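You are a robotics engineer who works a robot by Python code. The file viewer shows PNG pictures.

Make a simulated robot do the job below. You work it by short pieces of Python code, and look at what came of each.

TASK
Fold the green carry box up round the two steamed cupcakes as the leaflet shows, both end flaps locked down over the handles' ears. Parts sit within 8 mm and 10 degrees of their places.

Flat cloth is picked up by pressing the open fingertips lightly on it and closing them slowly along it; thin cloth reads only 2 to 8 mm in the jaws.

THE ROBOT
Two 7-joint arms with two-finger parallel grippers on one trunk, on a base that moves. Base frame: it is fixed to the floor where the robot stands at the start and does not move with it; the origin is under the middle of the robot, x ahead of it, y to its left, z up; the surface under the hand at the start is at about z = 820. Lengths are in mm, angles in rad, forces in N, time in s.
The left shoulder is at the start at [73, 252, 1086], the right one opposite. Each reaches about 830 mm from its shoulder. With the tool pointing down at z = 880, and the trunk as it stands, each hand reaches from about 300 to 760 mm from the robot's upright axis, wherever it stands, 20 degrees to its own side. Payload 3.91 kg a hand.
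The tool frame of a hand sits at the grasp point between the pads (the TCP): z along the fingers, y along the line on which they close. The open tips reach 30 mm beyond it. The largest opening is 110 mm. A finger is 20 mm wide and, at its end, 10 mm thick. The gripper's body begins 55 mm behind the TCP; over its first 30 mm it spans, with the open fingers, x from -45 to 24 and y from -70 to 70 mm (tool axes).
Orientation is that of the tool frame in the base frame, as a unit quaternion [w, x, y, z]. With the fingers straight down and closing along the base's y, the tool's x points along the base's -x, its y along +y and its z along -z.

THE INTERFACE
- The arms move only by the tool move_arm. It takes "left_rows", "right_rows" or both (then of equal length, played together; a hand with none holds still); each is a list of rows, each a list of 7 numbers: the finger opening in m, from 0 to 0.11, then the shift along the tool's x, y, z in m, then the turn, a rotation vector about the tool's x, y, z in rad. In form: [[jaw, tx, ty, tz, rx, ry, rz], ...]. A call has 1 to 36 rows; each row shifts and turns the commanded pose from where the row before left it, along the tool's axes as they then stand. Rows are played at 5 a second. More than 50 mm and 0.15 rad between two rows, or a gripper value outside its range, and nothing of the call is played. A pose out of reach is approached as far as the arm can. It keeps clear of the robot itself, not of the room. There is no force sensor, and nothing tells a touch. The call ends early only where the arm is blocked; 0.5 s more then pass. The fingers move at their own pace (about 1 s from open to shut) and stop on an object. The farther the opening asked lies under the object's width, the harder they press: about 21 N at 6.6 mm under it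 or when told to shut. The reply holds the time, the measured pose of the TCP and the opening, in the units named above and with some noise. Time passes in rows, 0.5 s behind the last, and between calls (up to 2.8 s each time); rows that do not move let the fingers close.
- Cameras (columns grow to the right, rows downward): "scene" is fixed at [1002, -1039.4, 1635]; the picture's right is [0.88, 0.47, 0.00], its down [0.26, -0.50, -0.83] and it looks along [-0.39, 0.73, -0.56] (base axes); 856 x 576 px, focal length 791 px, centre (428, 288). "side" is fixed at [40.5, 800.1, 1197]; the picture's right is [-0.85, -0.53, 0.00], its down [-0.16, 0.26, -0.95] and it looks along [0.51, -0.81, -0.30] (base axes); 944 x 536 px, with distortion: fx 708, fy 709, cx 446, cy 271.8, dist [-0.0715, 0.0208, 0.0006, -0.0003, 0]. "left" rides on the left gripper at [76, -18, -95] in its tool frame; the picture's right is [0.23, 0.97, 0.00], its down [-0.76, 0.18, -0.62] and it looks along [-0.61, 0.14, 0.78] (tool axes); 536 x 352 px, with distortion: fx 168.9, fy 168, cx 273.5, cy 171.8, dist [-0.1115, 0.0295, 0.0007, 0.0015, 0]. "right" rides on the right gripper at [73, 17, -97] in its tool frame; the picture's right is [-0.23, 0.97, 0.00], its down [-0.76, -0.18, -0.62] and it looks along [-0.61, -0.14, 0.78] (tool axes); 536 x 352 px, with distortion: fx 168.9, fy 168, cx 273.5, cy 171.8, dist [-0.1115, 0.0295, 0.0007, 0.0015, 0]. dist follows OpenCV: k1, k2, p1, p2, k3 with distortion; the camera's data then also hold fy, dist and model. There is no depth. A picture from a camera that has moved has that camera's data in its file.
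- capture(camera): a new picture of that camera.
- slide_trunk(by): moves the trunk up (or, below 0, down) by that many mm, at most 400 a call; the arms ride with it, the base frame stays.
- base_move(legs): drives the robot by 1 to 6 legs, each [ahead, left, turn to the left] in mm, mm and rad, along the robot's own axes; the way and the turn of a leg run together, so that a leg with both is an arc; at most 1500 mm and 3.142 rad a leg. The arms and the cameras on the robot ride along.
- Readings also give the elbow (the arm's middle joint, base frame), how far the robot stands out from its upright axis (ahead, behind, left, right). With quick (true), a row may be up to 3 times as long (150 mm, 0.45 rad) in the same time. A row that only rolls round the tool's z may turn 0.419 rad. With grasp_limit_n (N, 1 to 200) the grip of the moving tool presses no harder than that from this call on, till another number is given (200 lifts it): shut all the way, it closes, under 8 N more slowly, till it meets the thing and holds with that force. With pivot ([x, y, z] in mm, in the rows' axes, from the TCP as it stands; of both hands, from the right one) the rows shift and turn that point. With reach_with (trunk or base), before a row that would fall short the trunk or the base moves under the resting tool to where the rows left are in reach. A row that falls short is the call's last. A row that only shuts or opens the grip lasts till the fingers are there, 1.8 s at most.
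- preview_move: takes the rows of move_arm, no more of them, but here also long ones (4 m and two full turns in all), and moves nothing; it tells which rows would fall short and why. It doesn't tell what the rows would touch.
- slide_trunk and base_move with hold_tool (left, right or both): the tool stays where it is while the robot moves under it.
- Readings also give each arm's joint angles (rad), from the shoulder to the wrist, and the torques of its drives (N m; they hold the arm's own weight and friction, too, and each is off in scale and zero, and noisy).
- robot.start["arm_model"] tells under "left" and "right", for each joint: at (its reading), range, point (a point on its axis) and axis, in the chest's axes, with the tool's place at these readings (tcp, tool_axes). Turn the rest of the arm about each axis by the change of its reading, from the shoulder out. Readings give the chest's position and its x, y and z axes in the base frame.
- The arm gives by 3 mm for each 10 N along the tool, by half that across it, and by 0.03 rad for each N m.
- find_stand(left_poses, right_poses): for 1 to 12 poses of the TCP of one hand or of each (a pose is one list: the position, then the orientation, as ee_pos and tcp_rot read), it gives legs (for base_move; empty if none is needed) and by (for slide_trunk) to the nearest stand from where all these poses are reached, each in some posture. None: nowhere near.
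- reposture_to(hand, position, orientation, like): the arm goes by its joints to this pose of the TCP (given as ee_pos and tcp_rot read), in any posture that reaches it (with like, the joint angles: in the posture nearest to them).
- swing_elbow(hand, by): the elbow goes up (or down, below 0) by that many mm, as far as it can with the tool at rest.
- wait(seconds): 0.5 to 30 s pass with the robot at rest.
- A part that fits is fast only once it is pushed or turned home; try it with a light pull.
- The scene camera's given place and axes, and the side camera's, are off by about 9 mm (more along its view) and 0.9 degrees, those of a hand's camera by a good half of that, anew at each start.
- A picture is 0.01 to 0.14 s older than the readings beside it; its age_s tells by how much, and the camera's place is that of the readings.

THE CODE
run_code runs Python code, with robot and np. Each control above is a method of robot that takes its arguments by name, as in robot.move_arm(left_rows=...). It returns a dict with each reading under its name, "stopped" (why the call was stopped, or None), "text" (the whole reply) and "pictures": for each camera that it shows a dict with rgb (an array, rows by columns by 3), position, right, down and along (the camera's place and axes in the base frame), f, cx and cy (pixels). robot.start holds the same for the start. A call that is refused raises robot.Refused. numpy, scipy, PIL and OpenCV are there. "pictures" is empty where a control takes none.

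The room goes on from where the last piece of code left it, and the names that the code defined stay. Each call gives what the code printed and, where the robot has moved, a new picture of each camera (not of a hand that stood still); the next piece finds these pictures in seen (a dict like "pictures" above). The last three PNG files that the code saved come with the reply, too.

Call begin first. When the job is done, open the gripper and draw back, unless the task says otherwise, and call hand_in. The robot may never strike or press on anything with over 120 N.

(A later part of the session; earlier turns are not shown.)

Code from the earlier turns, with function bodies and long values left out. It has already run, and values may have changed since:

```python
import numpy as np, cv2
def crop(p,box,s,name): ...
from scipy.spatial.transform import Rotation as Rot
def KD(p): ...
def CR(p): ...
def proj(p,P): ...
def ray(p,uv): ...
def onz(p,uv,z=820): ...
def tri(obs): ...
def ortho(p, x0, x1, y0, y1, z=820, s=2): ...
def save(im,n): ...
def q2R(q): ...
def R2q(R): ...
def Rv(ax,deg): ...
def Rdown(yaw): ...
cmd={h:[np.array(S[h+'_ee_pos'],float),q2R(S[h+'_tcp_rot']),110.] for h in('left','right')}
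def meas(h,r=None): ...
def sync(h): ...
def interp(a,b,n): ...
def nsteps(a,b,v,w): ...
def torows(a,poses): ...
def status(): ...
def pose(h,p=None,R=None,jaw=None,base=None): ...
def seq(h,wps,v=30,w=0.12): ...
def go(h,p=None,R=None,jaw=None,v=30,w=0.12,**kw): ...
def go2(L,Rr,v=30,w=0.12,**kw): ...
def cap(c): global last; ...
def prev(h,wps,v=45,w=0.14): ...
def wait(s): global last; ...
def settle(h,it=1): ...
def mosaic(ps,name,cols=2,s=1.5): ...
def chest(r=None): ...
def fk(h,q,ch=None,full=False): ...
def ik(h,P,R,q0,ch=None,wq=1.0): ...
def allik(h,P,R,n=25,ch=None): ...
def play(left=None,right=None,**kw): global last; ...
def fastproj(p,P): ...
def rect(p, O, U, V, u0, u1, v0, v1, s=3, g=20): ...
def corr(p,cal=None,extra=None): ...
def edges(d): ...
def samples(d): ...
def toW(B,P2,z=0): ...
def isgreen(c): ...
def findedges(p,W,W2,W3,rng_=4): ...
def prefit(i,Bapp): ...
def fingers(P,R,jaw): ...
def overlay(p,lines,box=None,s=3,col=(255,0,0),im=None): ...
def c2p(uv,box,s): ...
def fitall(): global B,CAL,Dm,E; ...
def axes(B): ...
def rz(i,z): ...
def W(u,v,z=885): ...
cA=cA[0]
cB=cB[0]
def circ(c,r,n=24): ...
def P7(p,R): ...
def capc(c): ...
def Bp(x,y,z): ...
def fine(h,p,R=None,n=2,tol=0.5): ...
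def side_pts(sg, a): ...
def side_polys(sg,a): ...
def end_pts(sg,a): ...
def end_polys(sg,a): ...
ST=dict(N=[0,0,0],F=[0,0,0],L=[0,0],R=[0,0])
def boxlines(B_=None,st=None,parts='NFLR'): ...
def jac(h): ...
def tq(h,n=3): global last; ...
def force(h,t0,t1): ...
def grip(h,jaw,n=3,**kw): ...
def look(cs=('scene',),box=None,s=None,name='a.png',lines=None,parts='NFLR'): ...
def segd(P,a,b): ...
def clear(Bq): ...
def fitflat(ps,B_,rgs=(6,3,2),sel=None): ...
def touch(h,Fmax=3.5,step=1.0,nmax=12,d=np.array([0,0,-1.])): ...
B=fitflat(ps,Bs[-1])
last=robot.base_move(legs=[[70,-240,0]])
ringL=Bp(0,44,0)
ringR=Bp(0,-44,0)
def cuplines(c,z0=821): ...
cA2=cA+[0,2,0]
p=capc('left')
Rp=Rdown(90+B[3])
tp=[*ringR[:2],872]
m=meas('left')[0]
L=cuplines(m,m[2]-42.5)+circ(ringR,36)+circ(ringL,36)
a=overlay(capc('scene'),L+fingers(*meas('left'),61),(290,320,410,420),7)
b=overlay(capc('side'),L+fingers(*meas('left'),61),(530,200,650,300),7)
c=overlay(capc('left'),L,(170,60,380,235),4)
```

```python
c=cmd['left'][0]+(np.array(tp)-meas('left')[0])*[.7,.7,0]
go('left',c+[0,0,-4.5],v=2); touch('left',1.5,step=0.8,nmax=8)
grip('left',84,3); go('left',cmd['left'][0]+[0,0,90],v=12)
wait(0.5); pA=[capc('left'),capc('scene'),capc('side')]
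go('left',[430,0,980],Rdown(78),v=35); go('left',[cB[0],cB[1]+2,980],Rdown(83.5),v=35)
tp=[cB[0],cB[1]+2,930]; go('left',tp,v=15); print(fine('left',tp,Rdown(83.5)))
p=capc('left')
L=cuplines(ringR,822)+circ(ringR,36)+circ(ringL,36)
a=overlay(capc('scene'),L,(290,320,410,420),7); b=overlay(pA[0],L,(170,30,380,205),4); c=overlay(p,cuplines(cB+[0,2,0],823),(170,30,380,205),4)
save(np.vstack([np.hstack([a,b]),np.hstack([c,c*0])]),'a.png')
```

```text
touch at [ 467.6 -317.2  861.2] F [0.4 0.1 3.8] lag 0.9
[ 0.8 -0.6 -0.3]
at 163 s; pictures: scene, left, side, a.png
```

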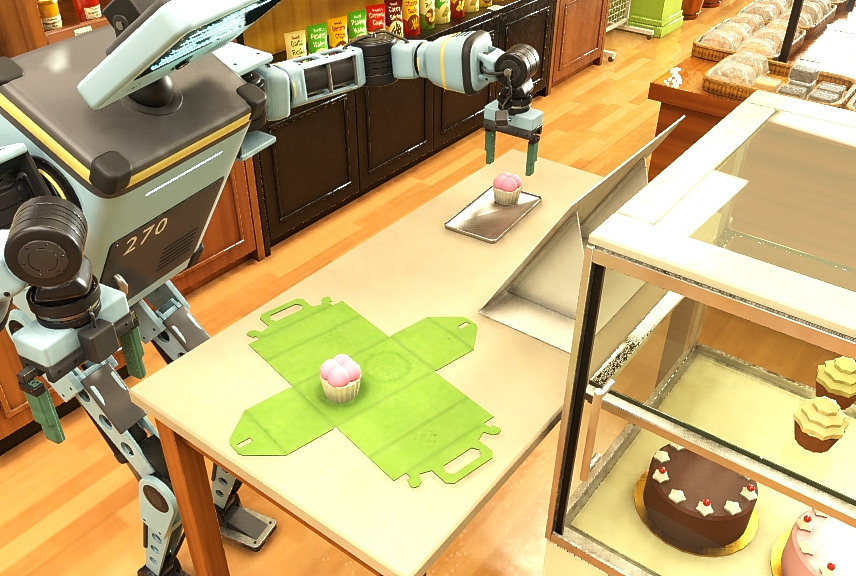

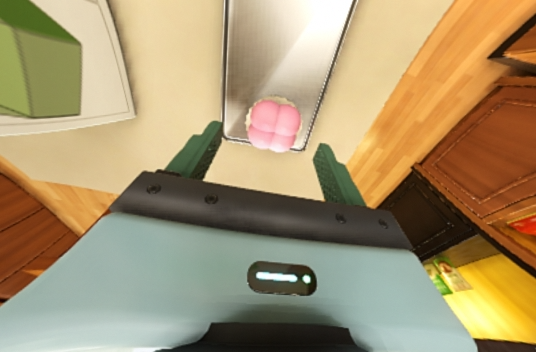

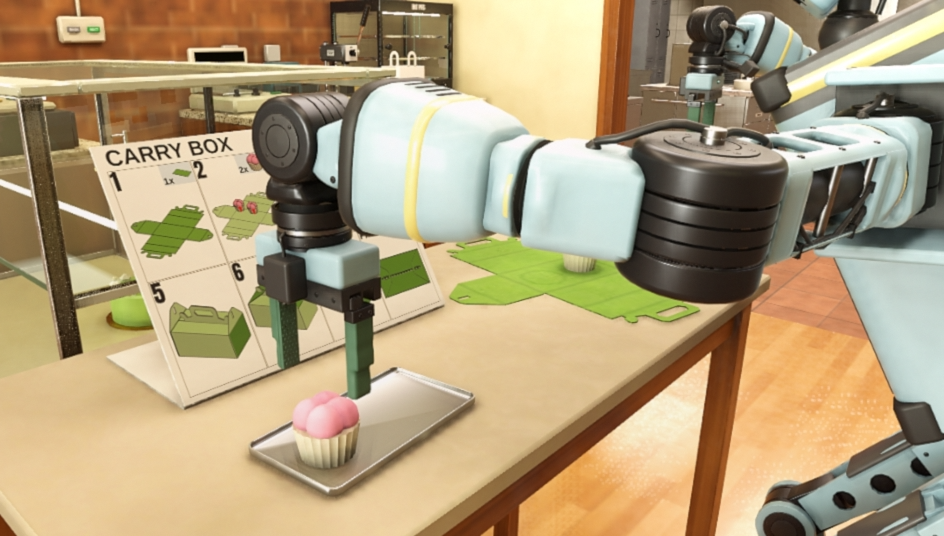

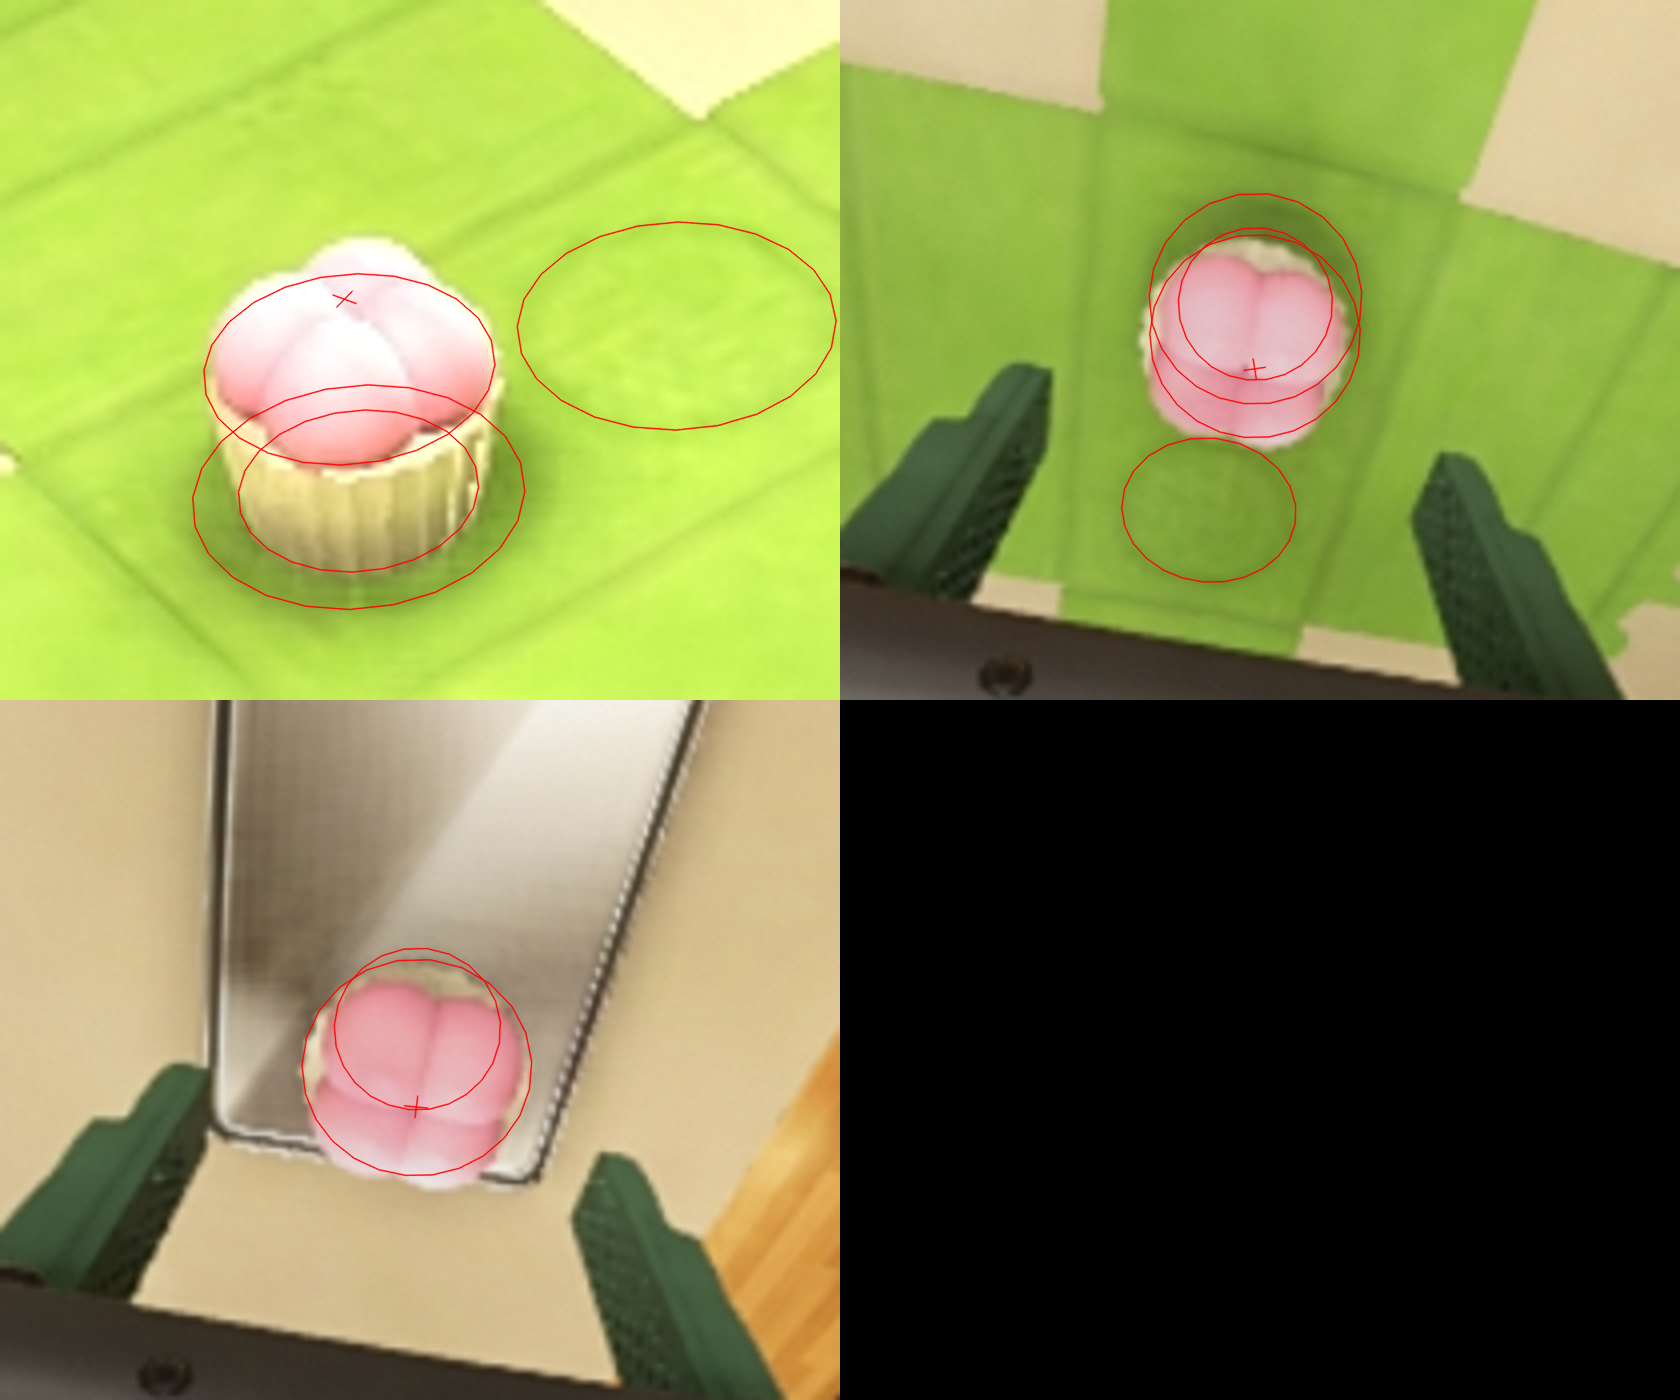

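```python
tp=[cB[0],cB[1]+2,864]; go('left',tp,v=10); print(fine('left',tp,Rdown(83.5)))
grip('left',0,4,grasp_limit_n=5); wait(0.5); print(last['left_opening'])
assert 55<last['left_opening']<66
go('left',cmd['left'][0]+[0,0,12],v=3); go('left',cmd['left'][0]+[0,0,70],v=12); print(last['left_opening'])
go('left',[430,0,955],Rdown(78),v=25); go('left',[*ringL[:2],950],Rp,v=25)
ex,ey=axes(B)
tp=np.array([*ringL[:2],868])-0.8*ex; go('left',tp,v=10); print(fine('left',tp,Rp), last['left_opening'])
c=cmd['left'][0]+(np.array(tp)-meas('left')[0])*[.5,.5,0]
go('left',c+[0,0,-2.5],v=2); touch('left',1.5,step=0.8,nmax=8)
grip('left',84,3); go('left',cmd['left'][0]+[0,0,110],v=12)
wait(0.5); pB=[capc('left'),capc('scene'),capc('side')]
go('left',Bp(0,150,200),v=25); wait(0.5)
L=cuplines(ringR,821)+cuplines(ringL,821)+circ(ringR,36)+circ(ringL,36)
a=overlay(capc('scene'),L,(300,310,420,410),7); b=overlay(pB[0],L,(170,0,380,175),4); c=overlay(capc('side'),L,(510,200,630,300),7); d=overlay(capc('left'),L,(170,0,380,175),4)
save(np.vstack([np.hstack([a,b]),np.hstack([c,d])]),'a.png')
```

```text
[ 0.7 -1.6 -0.8]
61.3
61.3
[ 0.1  0.2 -0.4] 61.3
touch at [ 501.1 -237.2  862.4] F [0.2 0.3 2.5] lag 1.5
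at 194 s; pictures: scene, left, side, a.png
```

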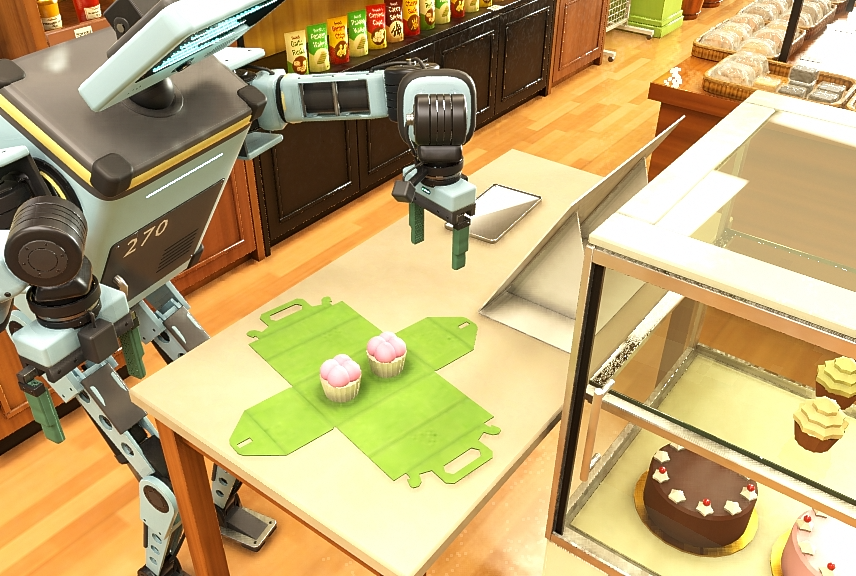

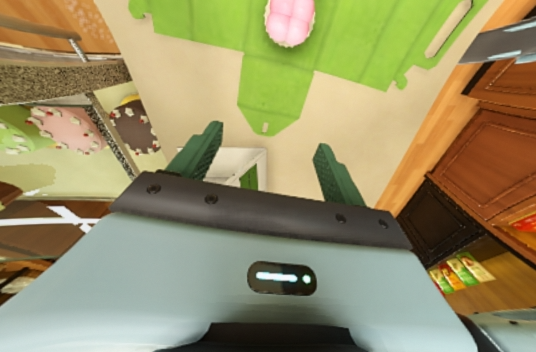

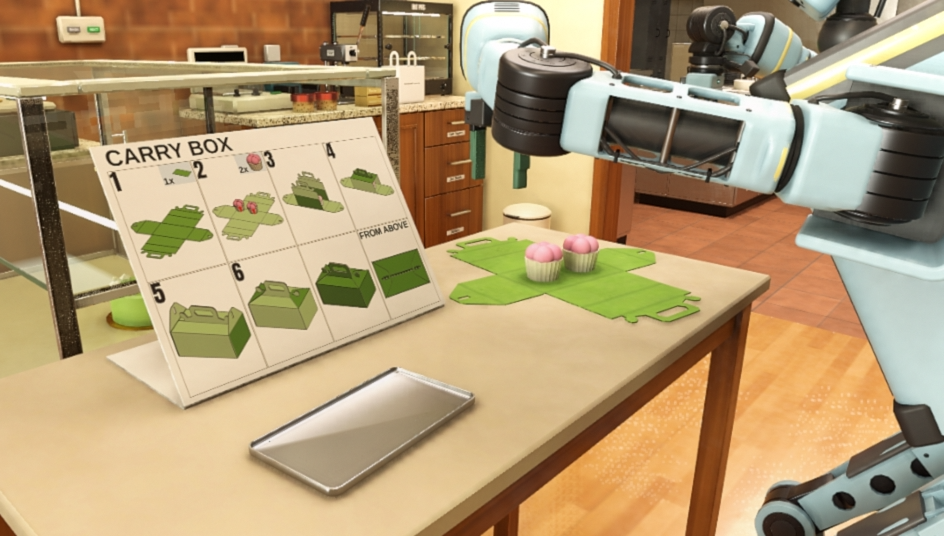

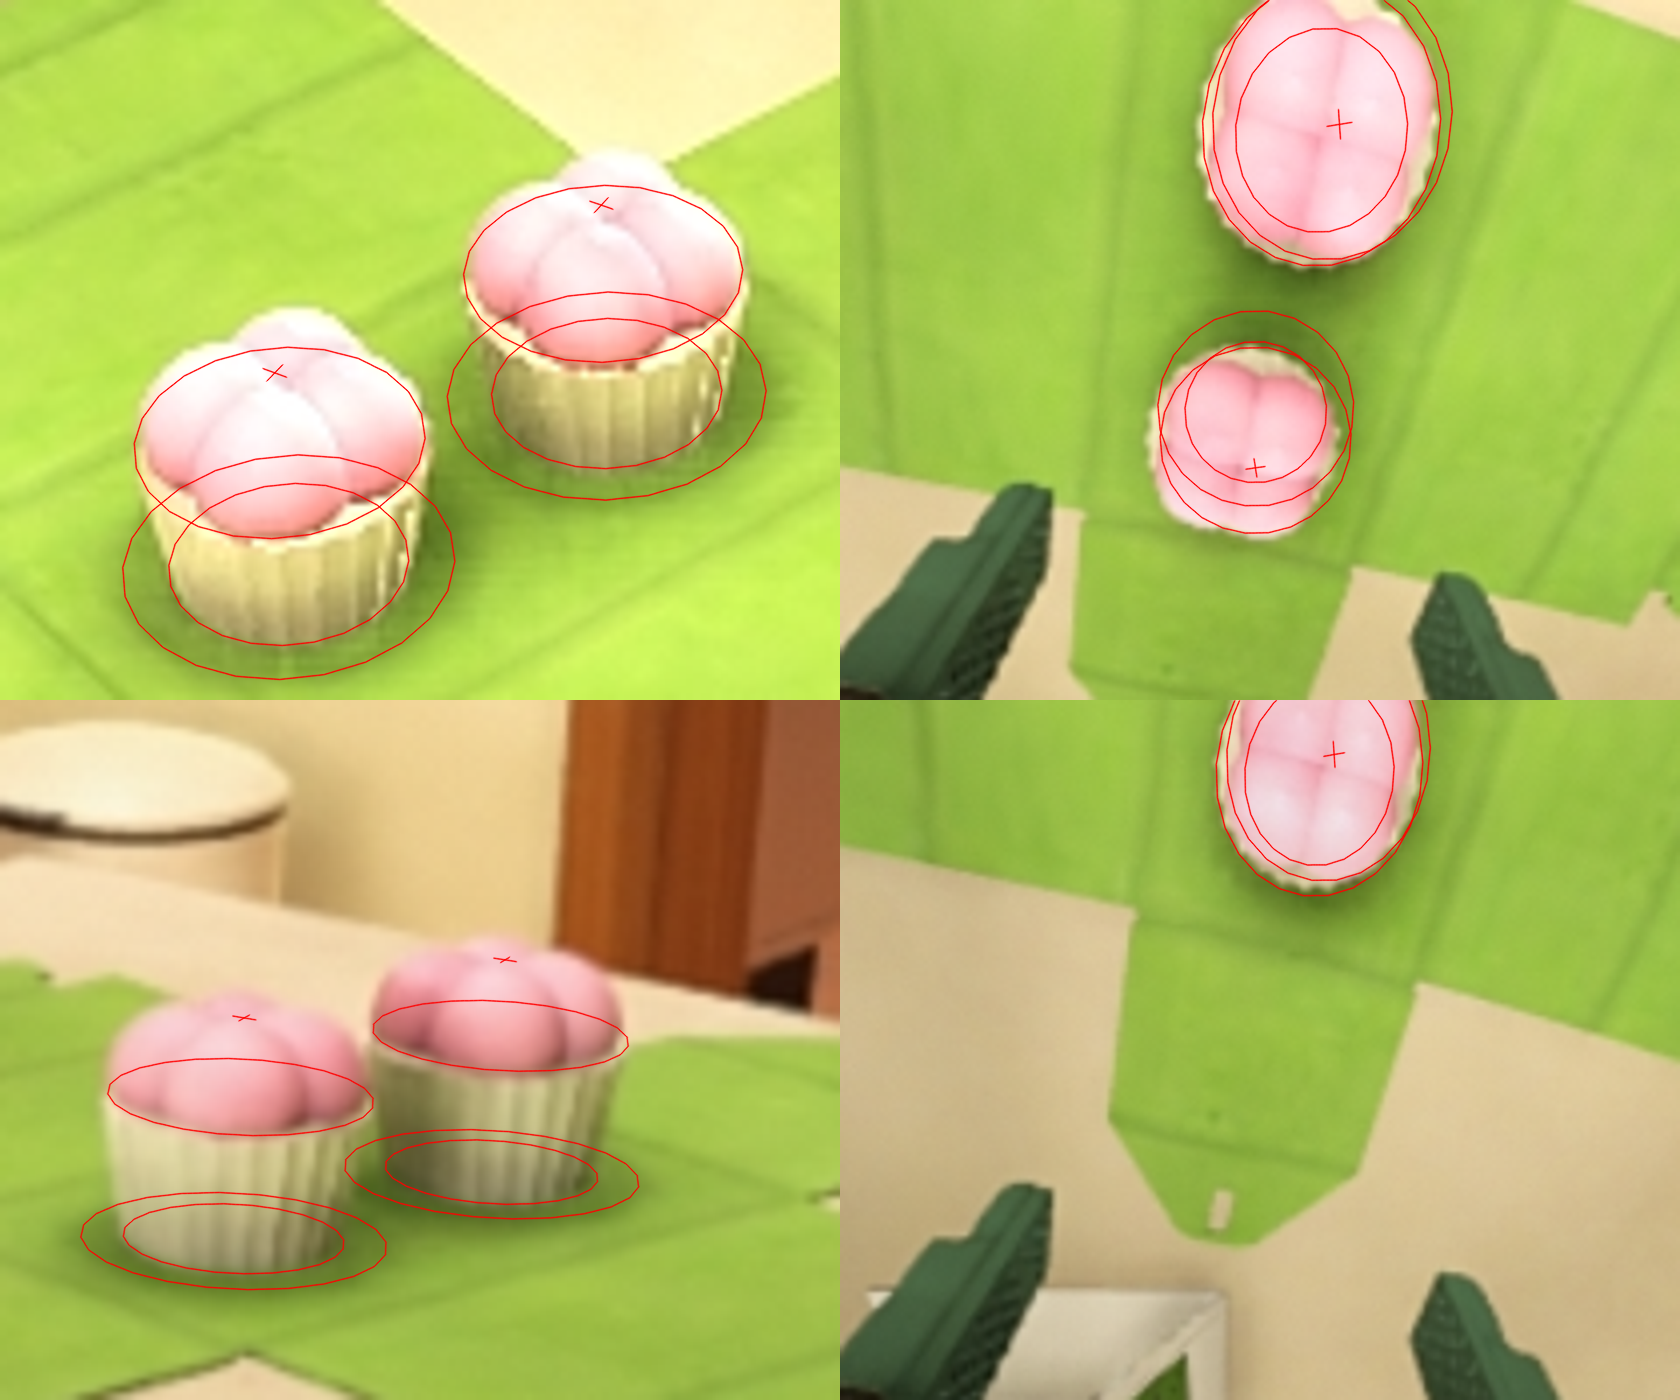

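```python
go('left',[400,-60,1020],Rdown(150)); go('left',None,Rdown(B[3]+270),88)
last=robot.base_move(legs=[[55,70,0]]); print(last['stopped'])
sync('left');sync('right');status()
RH=Rdown(B[3]+270)
print(prev('left',[(Bp(0,160,120),RH),(Bp(0,160,28),None)]))
print(prev('right',[(Bp(100,-100,180),Rdown(B[3])),(Bp(226,0,120),None),(Bp(226,0,28),None),(Bp(160,0,150),None),(Bp(55,0,200),None)]))
```

```text
None
left pos [ 455.4   10.5 1021.3] err [0. 0. 0.] rot err [0. 0. 0.] jaw 88.3 q [2.53, 0.78, -1.67, 2.05, -1.22, 1.61, 2.47] elbow [332.5, 294.8, 1190.3]
right pos [ 415.9 -568.4 1040.5] err [0. 0. 0.] rot err [0. 0. 0.] jaw 109.2 q [2.44, 1.38, -1.47, 2.08, -1.3, 1.91, -2.39] elbow [188.7, -745.7, 1118.6]
t 201.8 trunk [-350.0, 164.0] base [27.6, -174.7, -0.005]
every row is in reach
every row is in reach
at 202 s; pictures: scene, right, left, side
```

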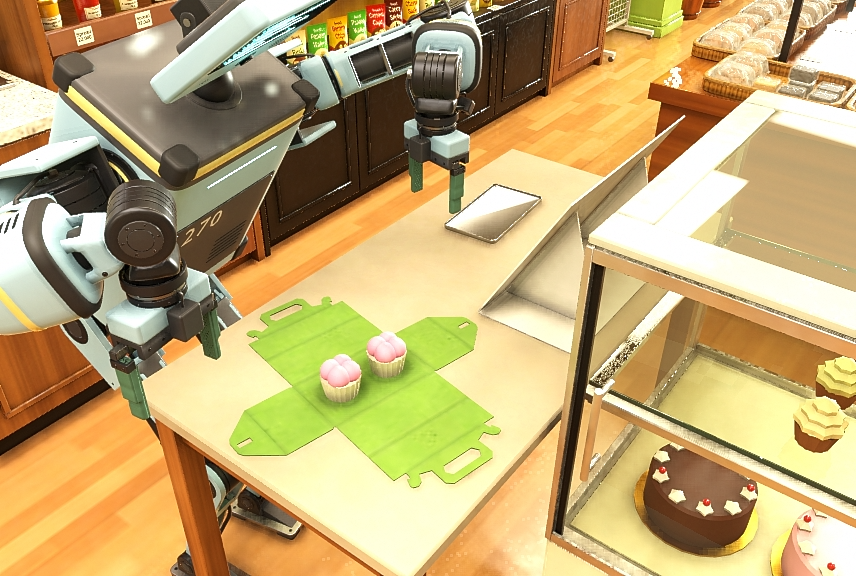

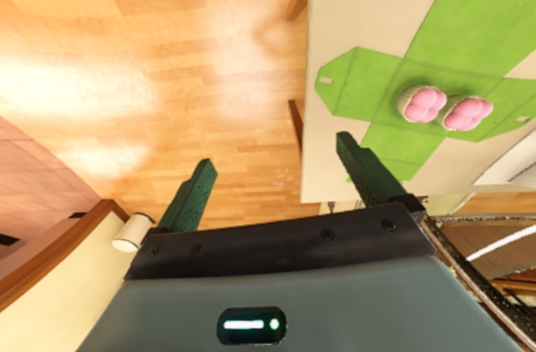

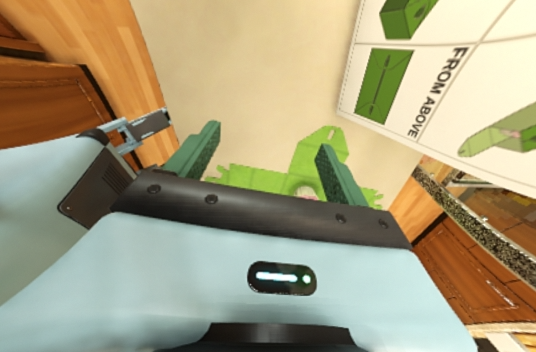

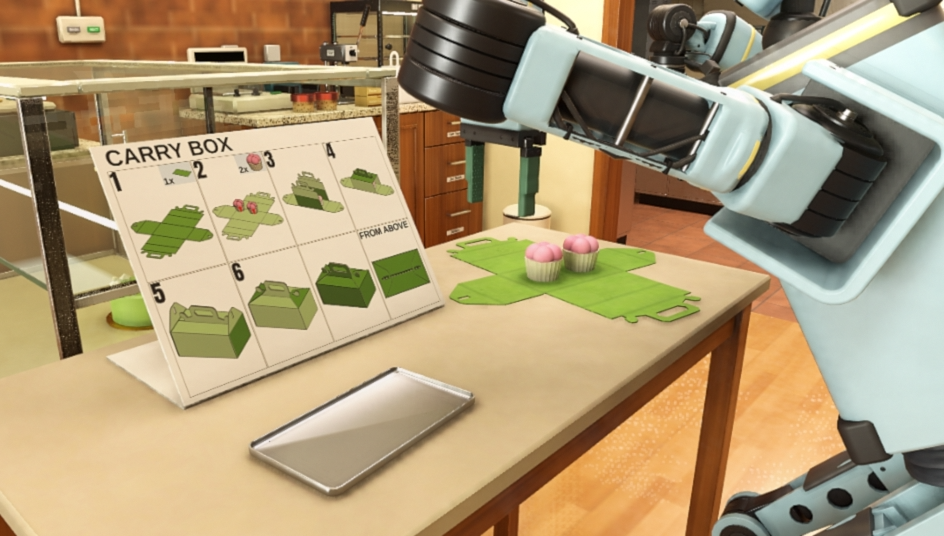

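```python
go('left',Bp(0,160,130),RH,v=25)
tp=Bp(0,160,35); go('left',tp,v=15); print(fine('left',tp,RH))
touch('left',6)
RF=Rdown(B[3])
play(right=seq('right',[(Bp(100,-120,180),RF,98),(Bp(226.5,0,110),None)],v=35))
tp=Bp(226.5,0,50); go('right',tp,v=15); print(fine('right',tp,RF))
p=capc('right'); Pm,Rm=meas('right')
a=overlay(p,boxlines()+[(a-[0,0,20],b-[0,0,20]) for a,b in fingers(Pm,Rm,98) if abs(a[2]-b[2])<1],(130,30,420,230),4)
save(a,'a.png'); status()
```

```text
[-1.   1.  -0.2]
touch at [ 542.4 -128.   851.7] F [ 0.9 -0.8  7. ] lag 3.0
[-0.1  1.   0.3]
left pos [ 542.2 -127.9  851.7] err [-0.3 -1.8  3.2] rot err [-0.2 -0.3  0.2] jaw 88.4 q [2.21, 0.3, -1.83, 1.59, -1.48, 1.34, 2.48] elbow [425.6, 149.7, 1112.4]
right pos [ 694.6 -358.6  870.9] err [-1.1 -0.   0.3] rot err [ 0.1 -0.1 -0.2] jaw 97.7 q [2.09, 0.34, -1.62, 0.93, -1.55, 1.51, -2.18] elbow [422.3, -507.5, 1078.0]
t 220.7 trunk [-350.0, 164.0] base [27.7, -174.5, -0.005]
at 221 s; pictures: scene, right, left, side, a.png
```

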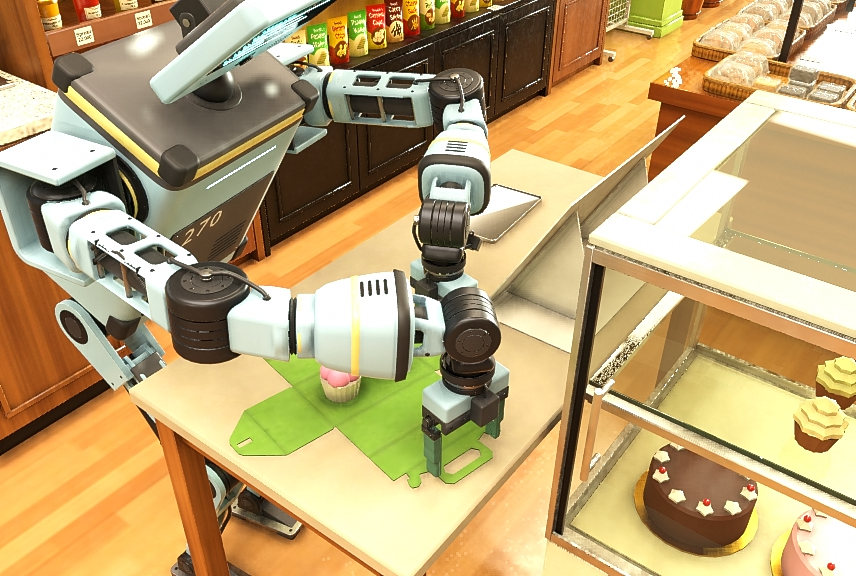

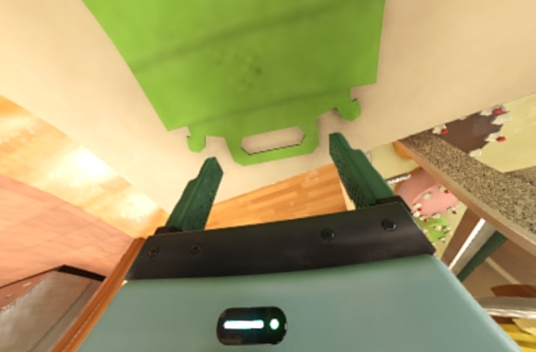

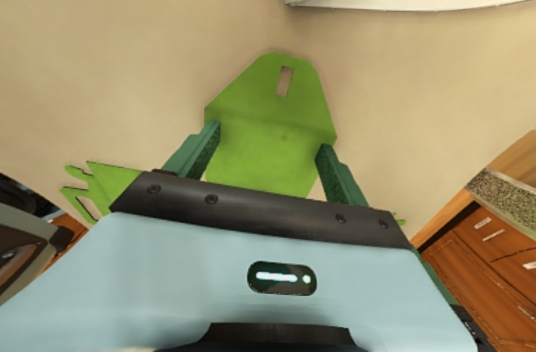

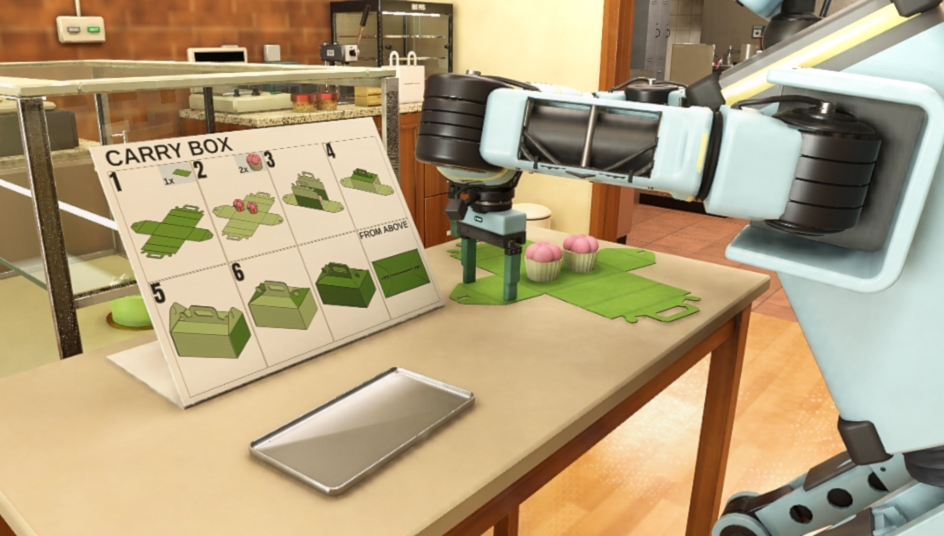

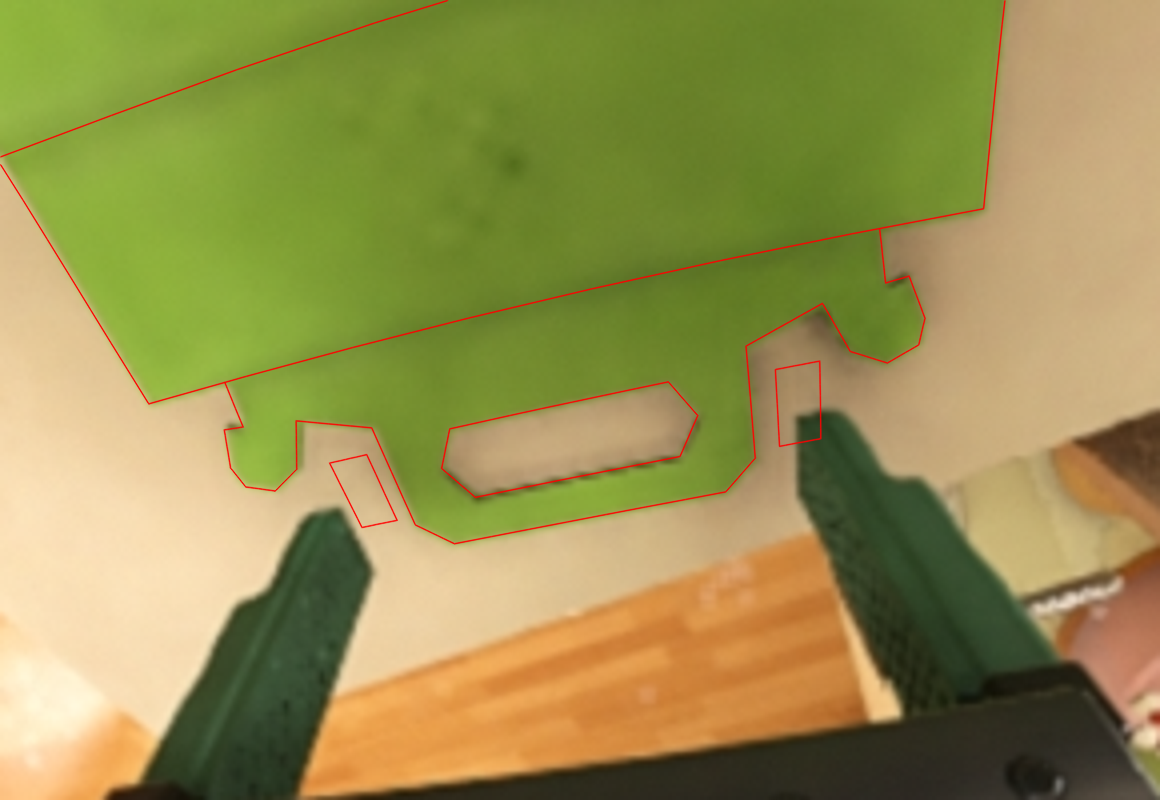

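```python
def rotabout(ps,c,ax,deg):
    Rr=Rv(ax,deg); return [c+Rr@(ps[0]-c),Rr@ps[1],ps[2]]
def pinchflat(h,tp,R,lim=4):
    go(h,np.r_[cmd[h][0][:2],854.5],v=5); fine(h,np.r_[tp[:2],854],R)
    touch(h,2.0,step=0.8)
    Rn=R@meas(h)[1].T@cmd[h][1]; go(h,None,Rn); wait(0.5)
    print('level',np.degrees(Rot.from_matrix(meas(h)[1]@R.T).as_rotvec()),meas(h)[0])
    grip(h,0,3,grasp_limit_n=lim); print('jaw',last[h+'_opening'])
pinchflat('right',Bp(226.5,0,0),RF)
if 85<last['right_opening']<89.5:
    g0=[cmd['right'][0].copy(),cmd['right'][1].copy(),0]; g0[0][2]=meas('right')[0][2]
    hingeF=Bp(55.5,0,0)
    play(right=[rotabout(g0,hingeF,-ey,a) for a in(0.5,1.5,3,5,8,11,14,17,20,23,25)]); print(last['right_opening'])
ST['F']=[25,25,25]
def views(cs=('scene','side'),name='a.png',extra=[],parts='NFLR',draw=True,s=1):
    ims=[];out={}
    for c in cs:
        p=capc(c); out[c]=p
        if c in('scene','side'):
            u=fastproj(p,Bp(0,0,60))[0]; hw=150 if c=='scene' else 140; box=(int(u[0]-hw),int(u[1]-hw*.85),int(u[0]-hw)+2*hw,int(u[1]-hw*.85)+int(hw*1.7))
        else: box=(110,0,420,264)
        im=overlay(p,(boxlines(parts=parts) if draw else [])+extra,box,900/(box[2]-box[0])); ims.append(cv2.resize(im,(900,765)))
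    if len(ims)==3: ims.append(ims[0]*0)
    save(np.vstack([np.hstack(ims[i:i+2]) for i in range(0,len(ims),2)]),name); return out
V=views()
```

```text
touch at [ 695.9 -358.8  850.5] F [1.  0.3 3.8] lag 0.9
level [-0.1  0.  -0.1] [ 695.9 -358.8  850.5]
jaw 87.3
87.4
at 237 s; pictures: scene, right, side, a.png
```

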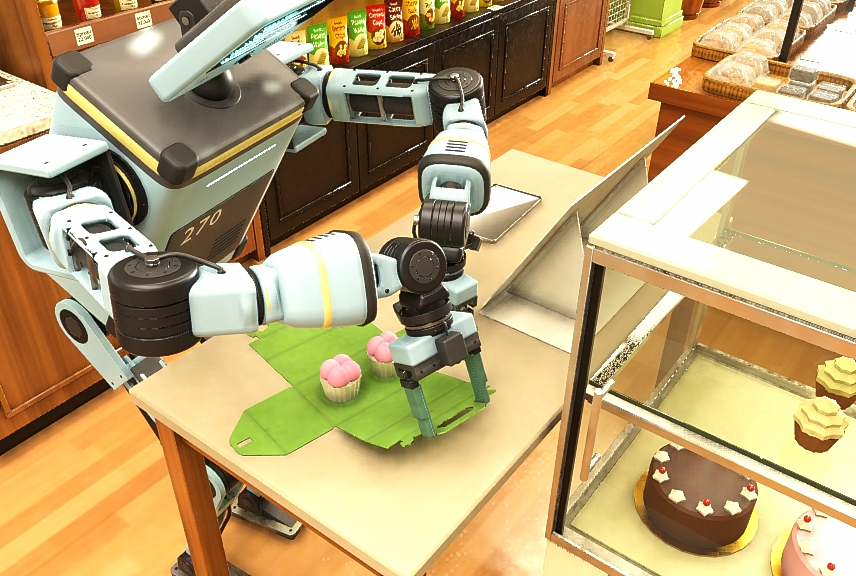

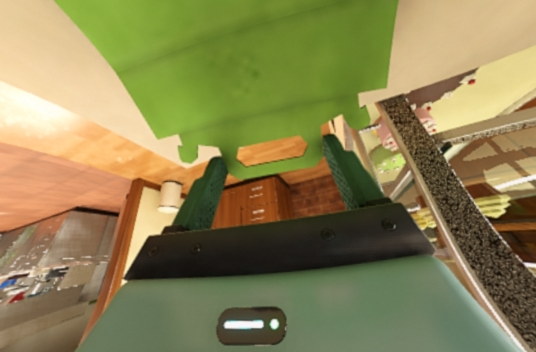

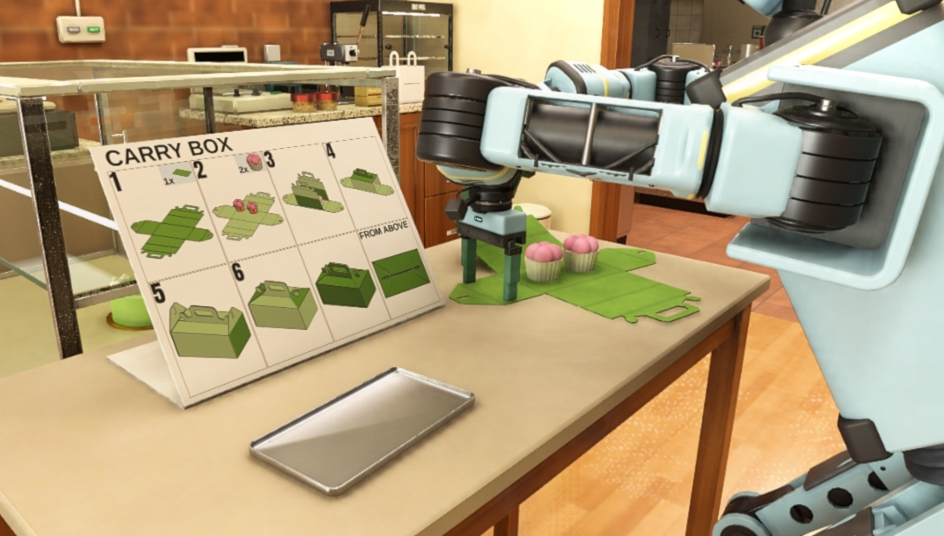

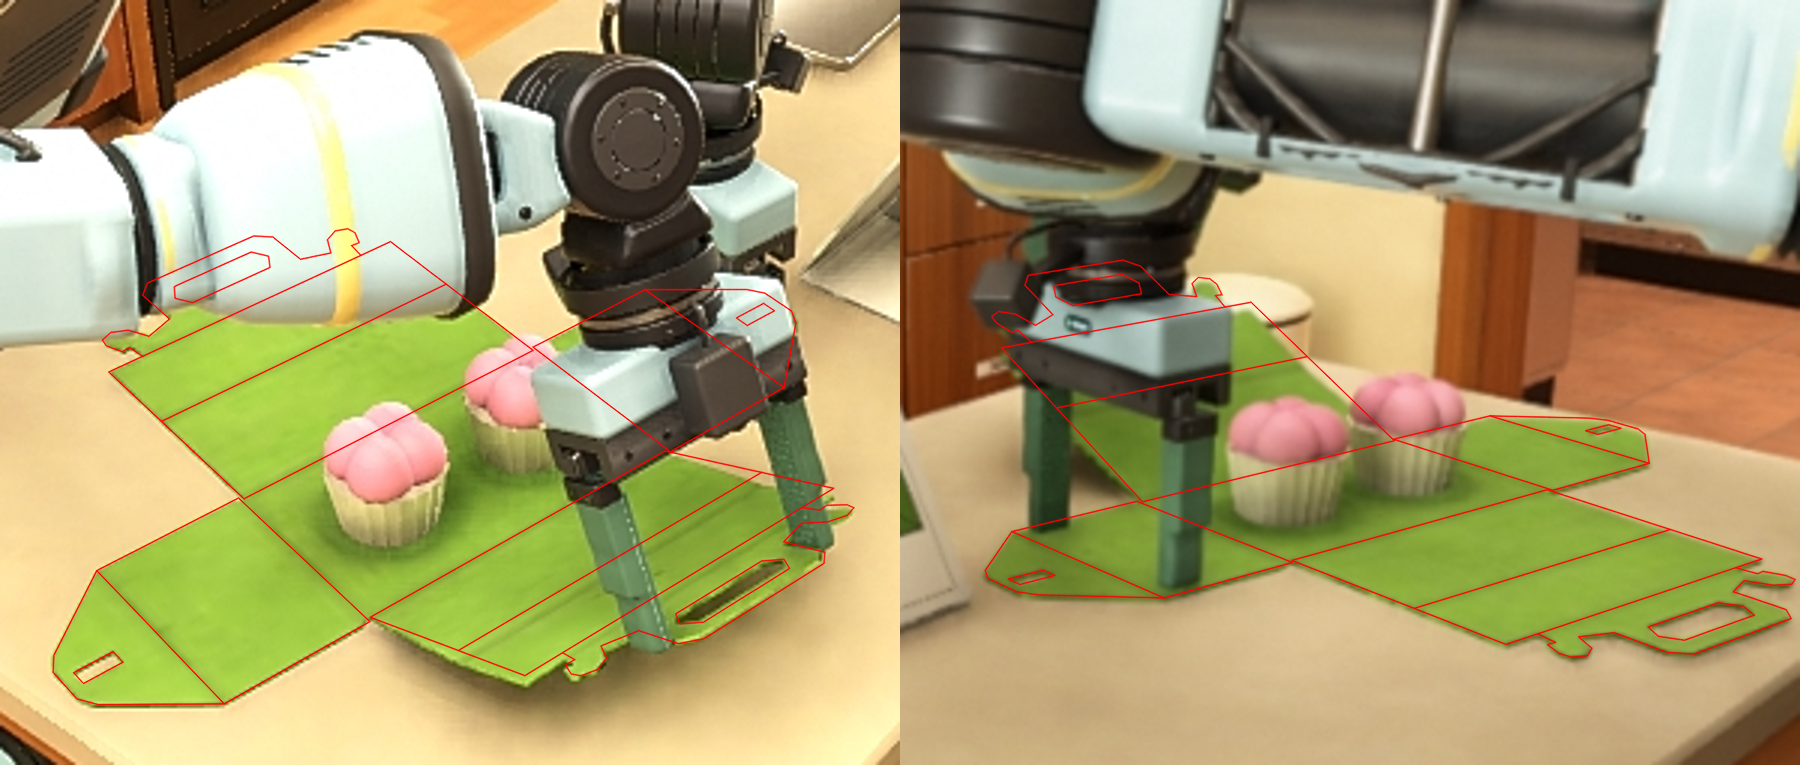

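```python
play(right=[rotabout(g0,hingeF,-ey,a) for a in(27,30,34,38,42,46,50)]); print(last['right_opening'])
ST['F']=[42,54,60]
V=views(name='a.png')
grip('right',100,3); wait(1.0)
ST['F']=[20,20,20]
V=views(name='b.png'); status()
```

```text
71.3
left pos [ 542.1 -127.7  851.7] err [-0.4 -1.6  3.2] rot err [-0.1 -0.3  0.2] jaw 88.3 q [2.2, 0.29, -1.84, 1.59, -1.48, 1.33, 2.47] elbow [425.0, 147.0, 1112.9]
right pos [ 615.3 -328.8  973.5] err [-1.6 -1.   2.7] rot err [-0.1 -0.2 -0. ] jaw 99.8 q [2.34, 0.53, -1.84, 1.96, -2.29, 1.57, -1.29] elbow [394.8, -564.6, 1152.6]
t 242.7 trunk [-350.0, 164.0] base [27.7, -174.5, -0.005]
at 243 s; pictures: scene, right, side, a.png, b.png
```

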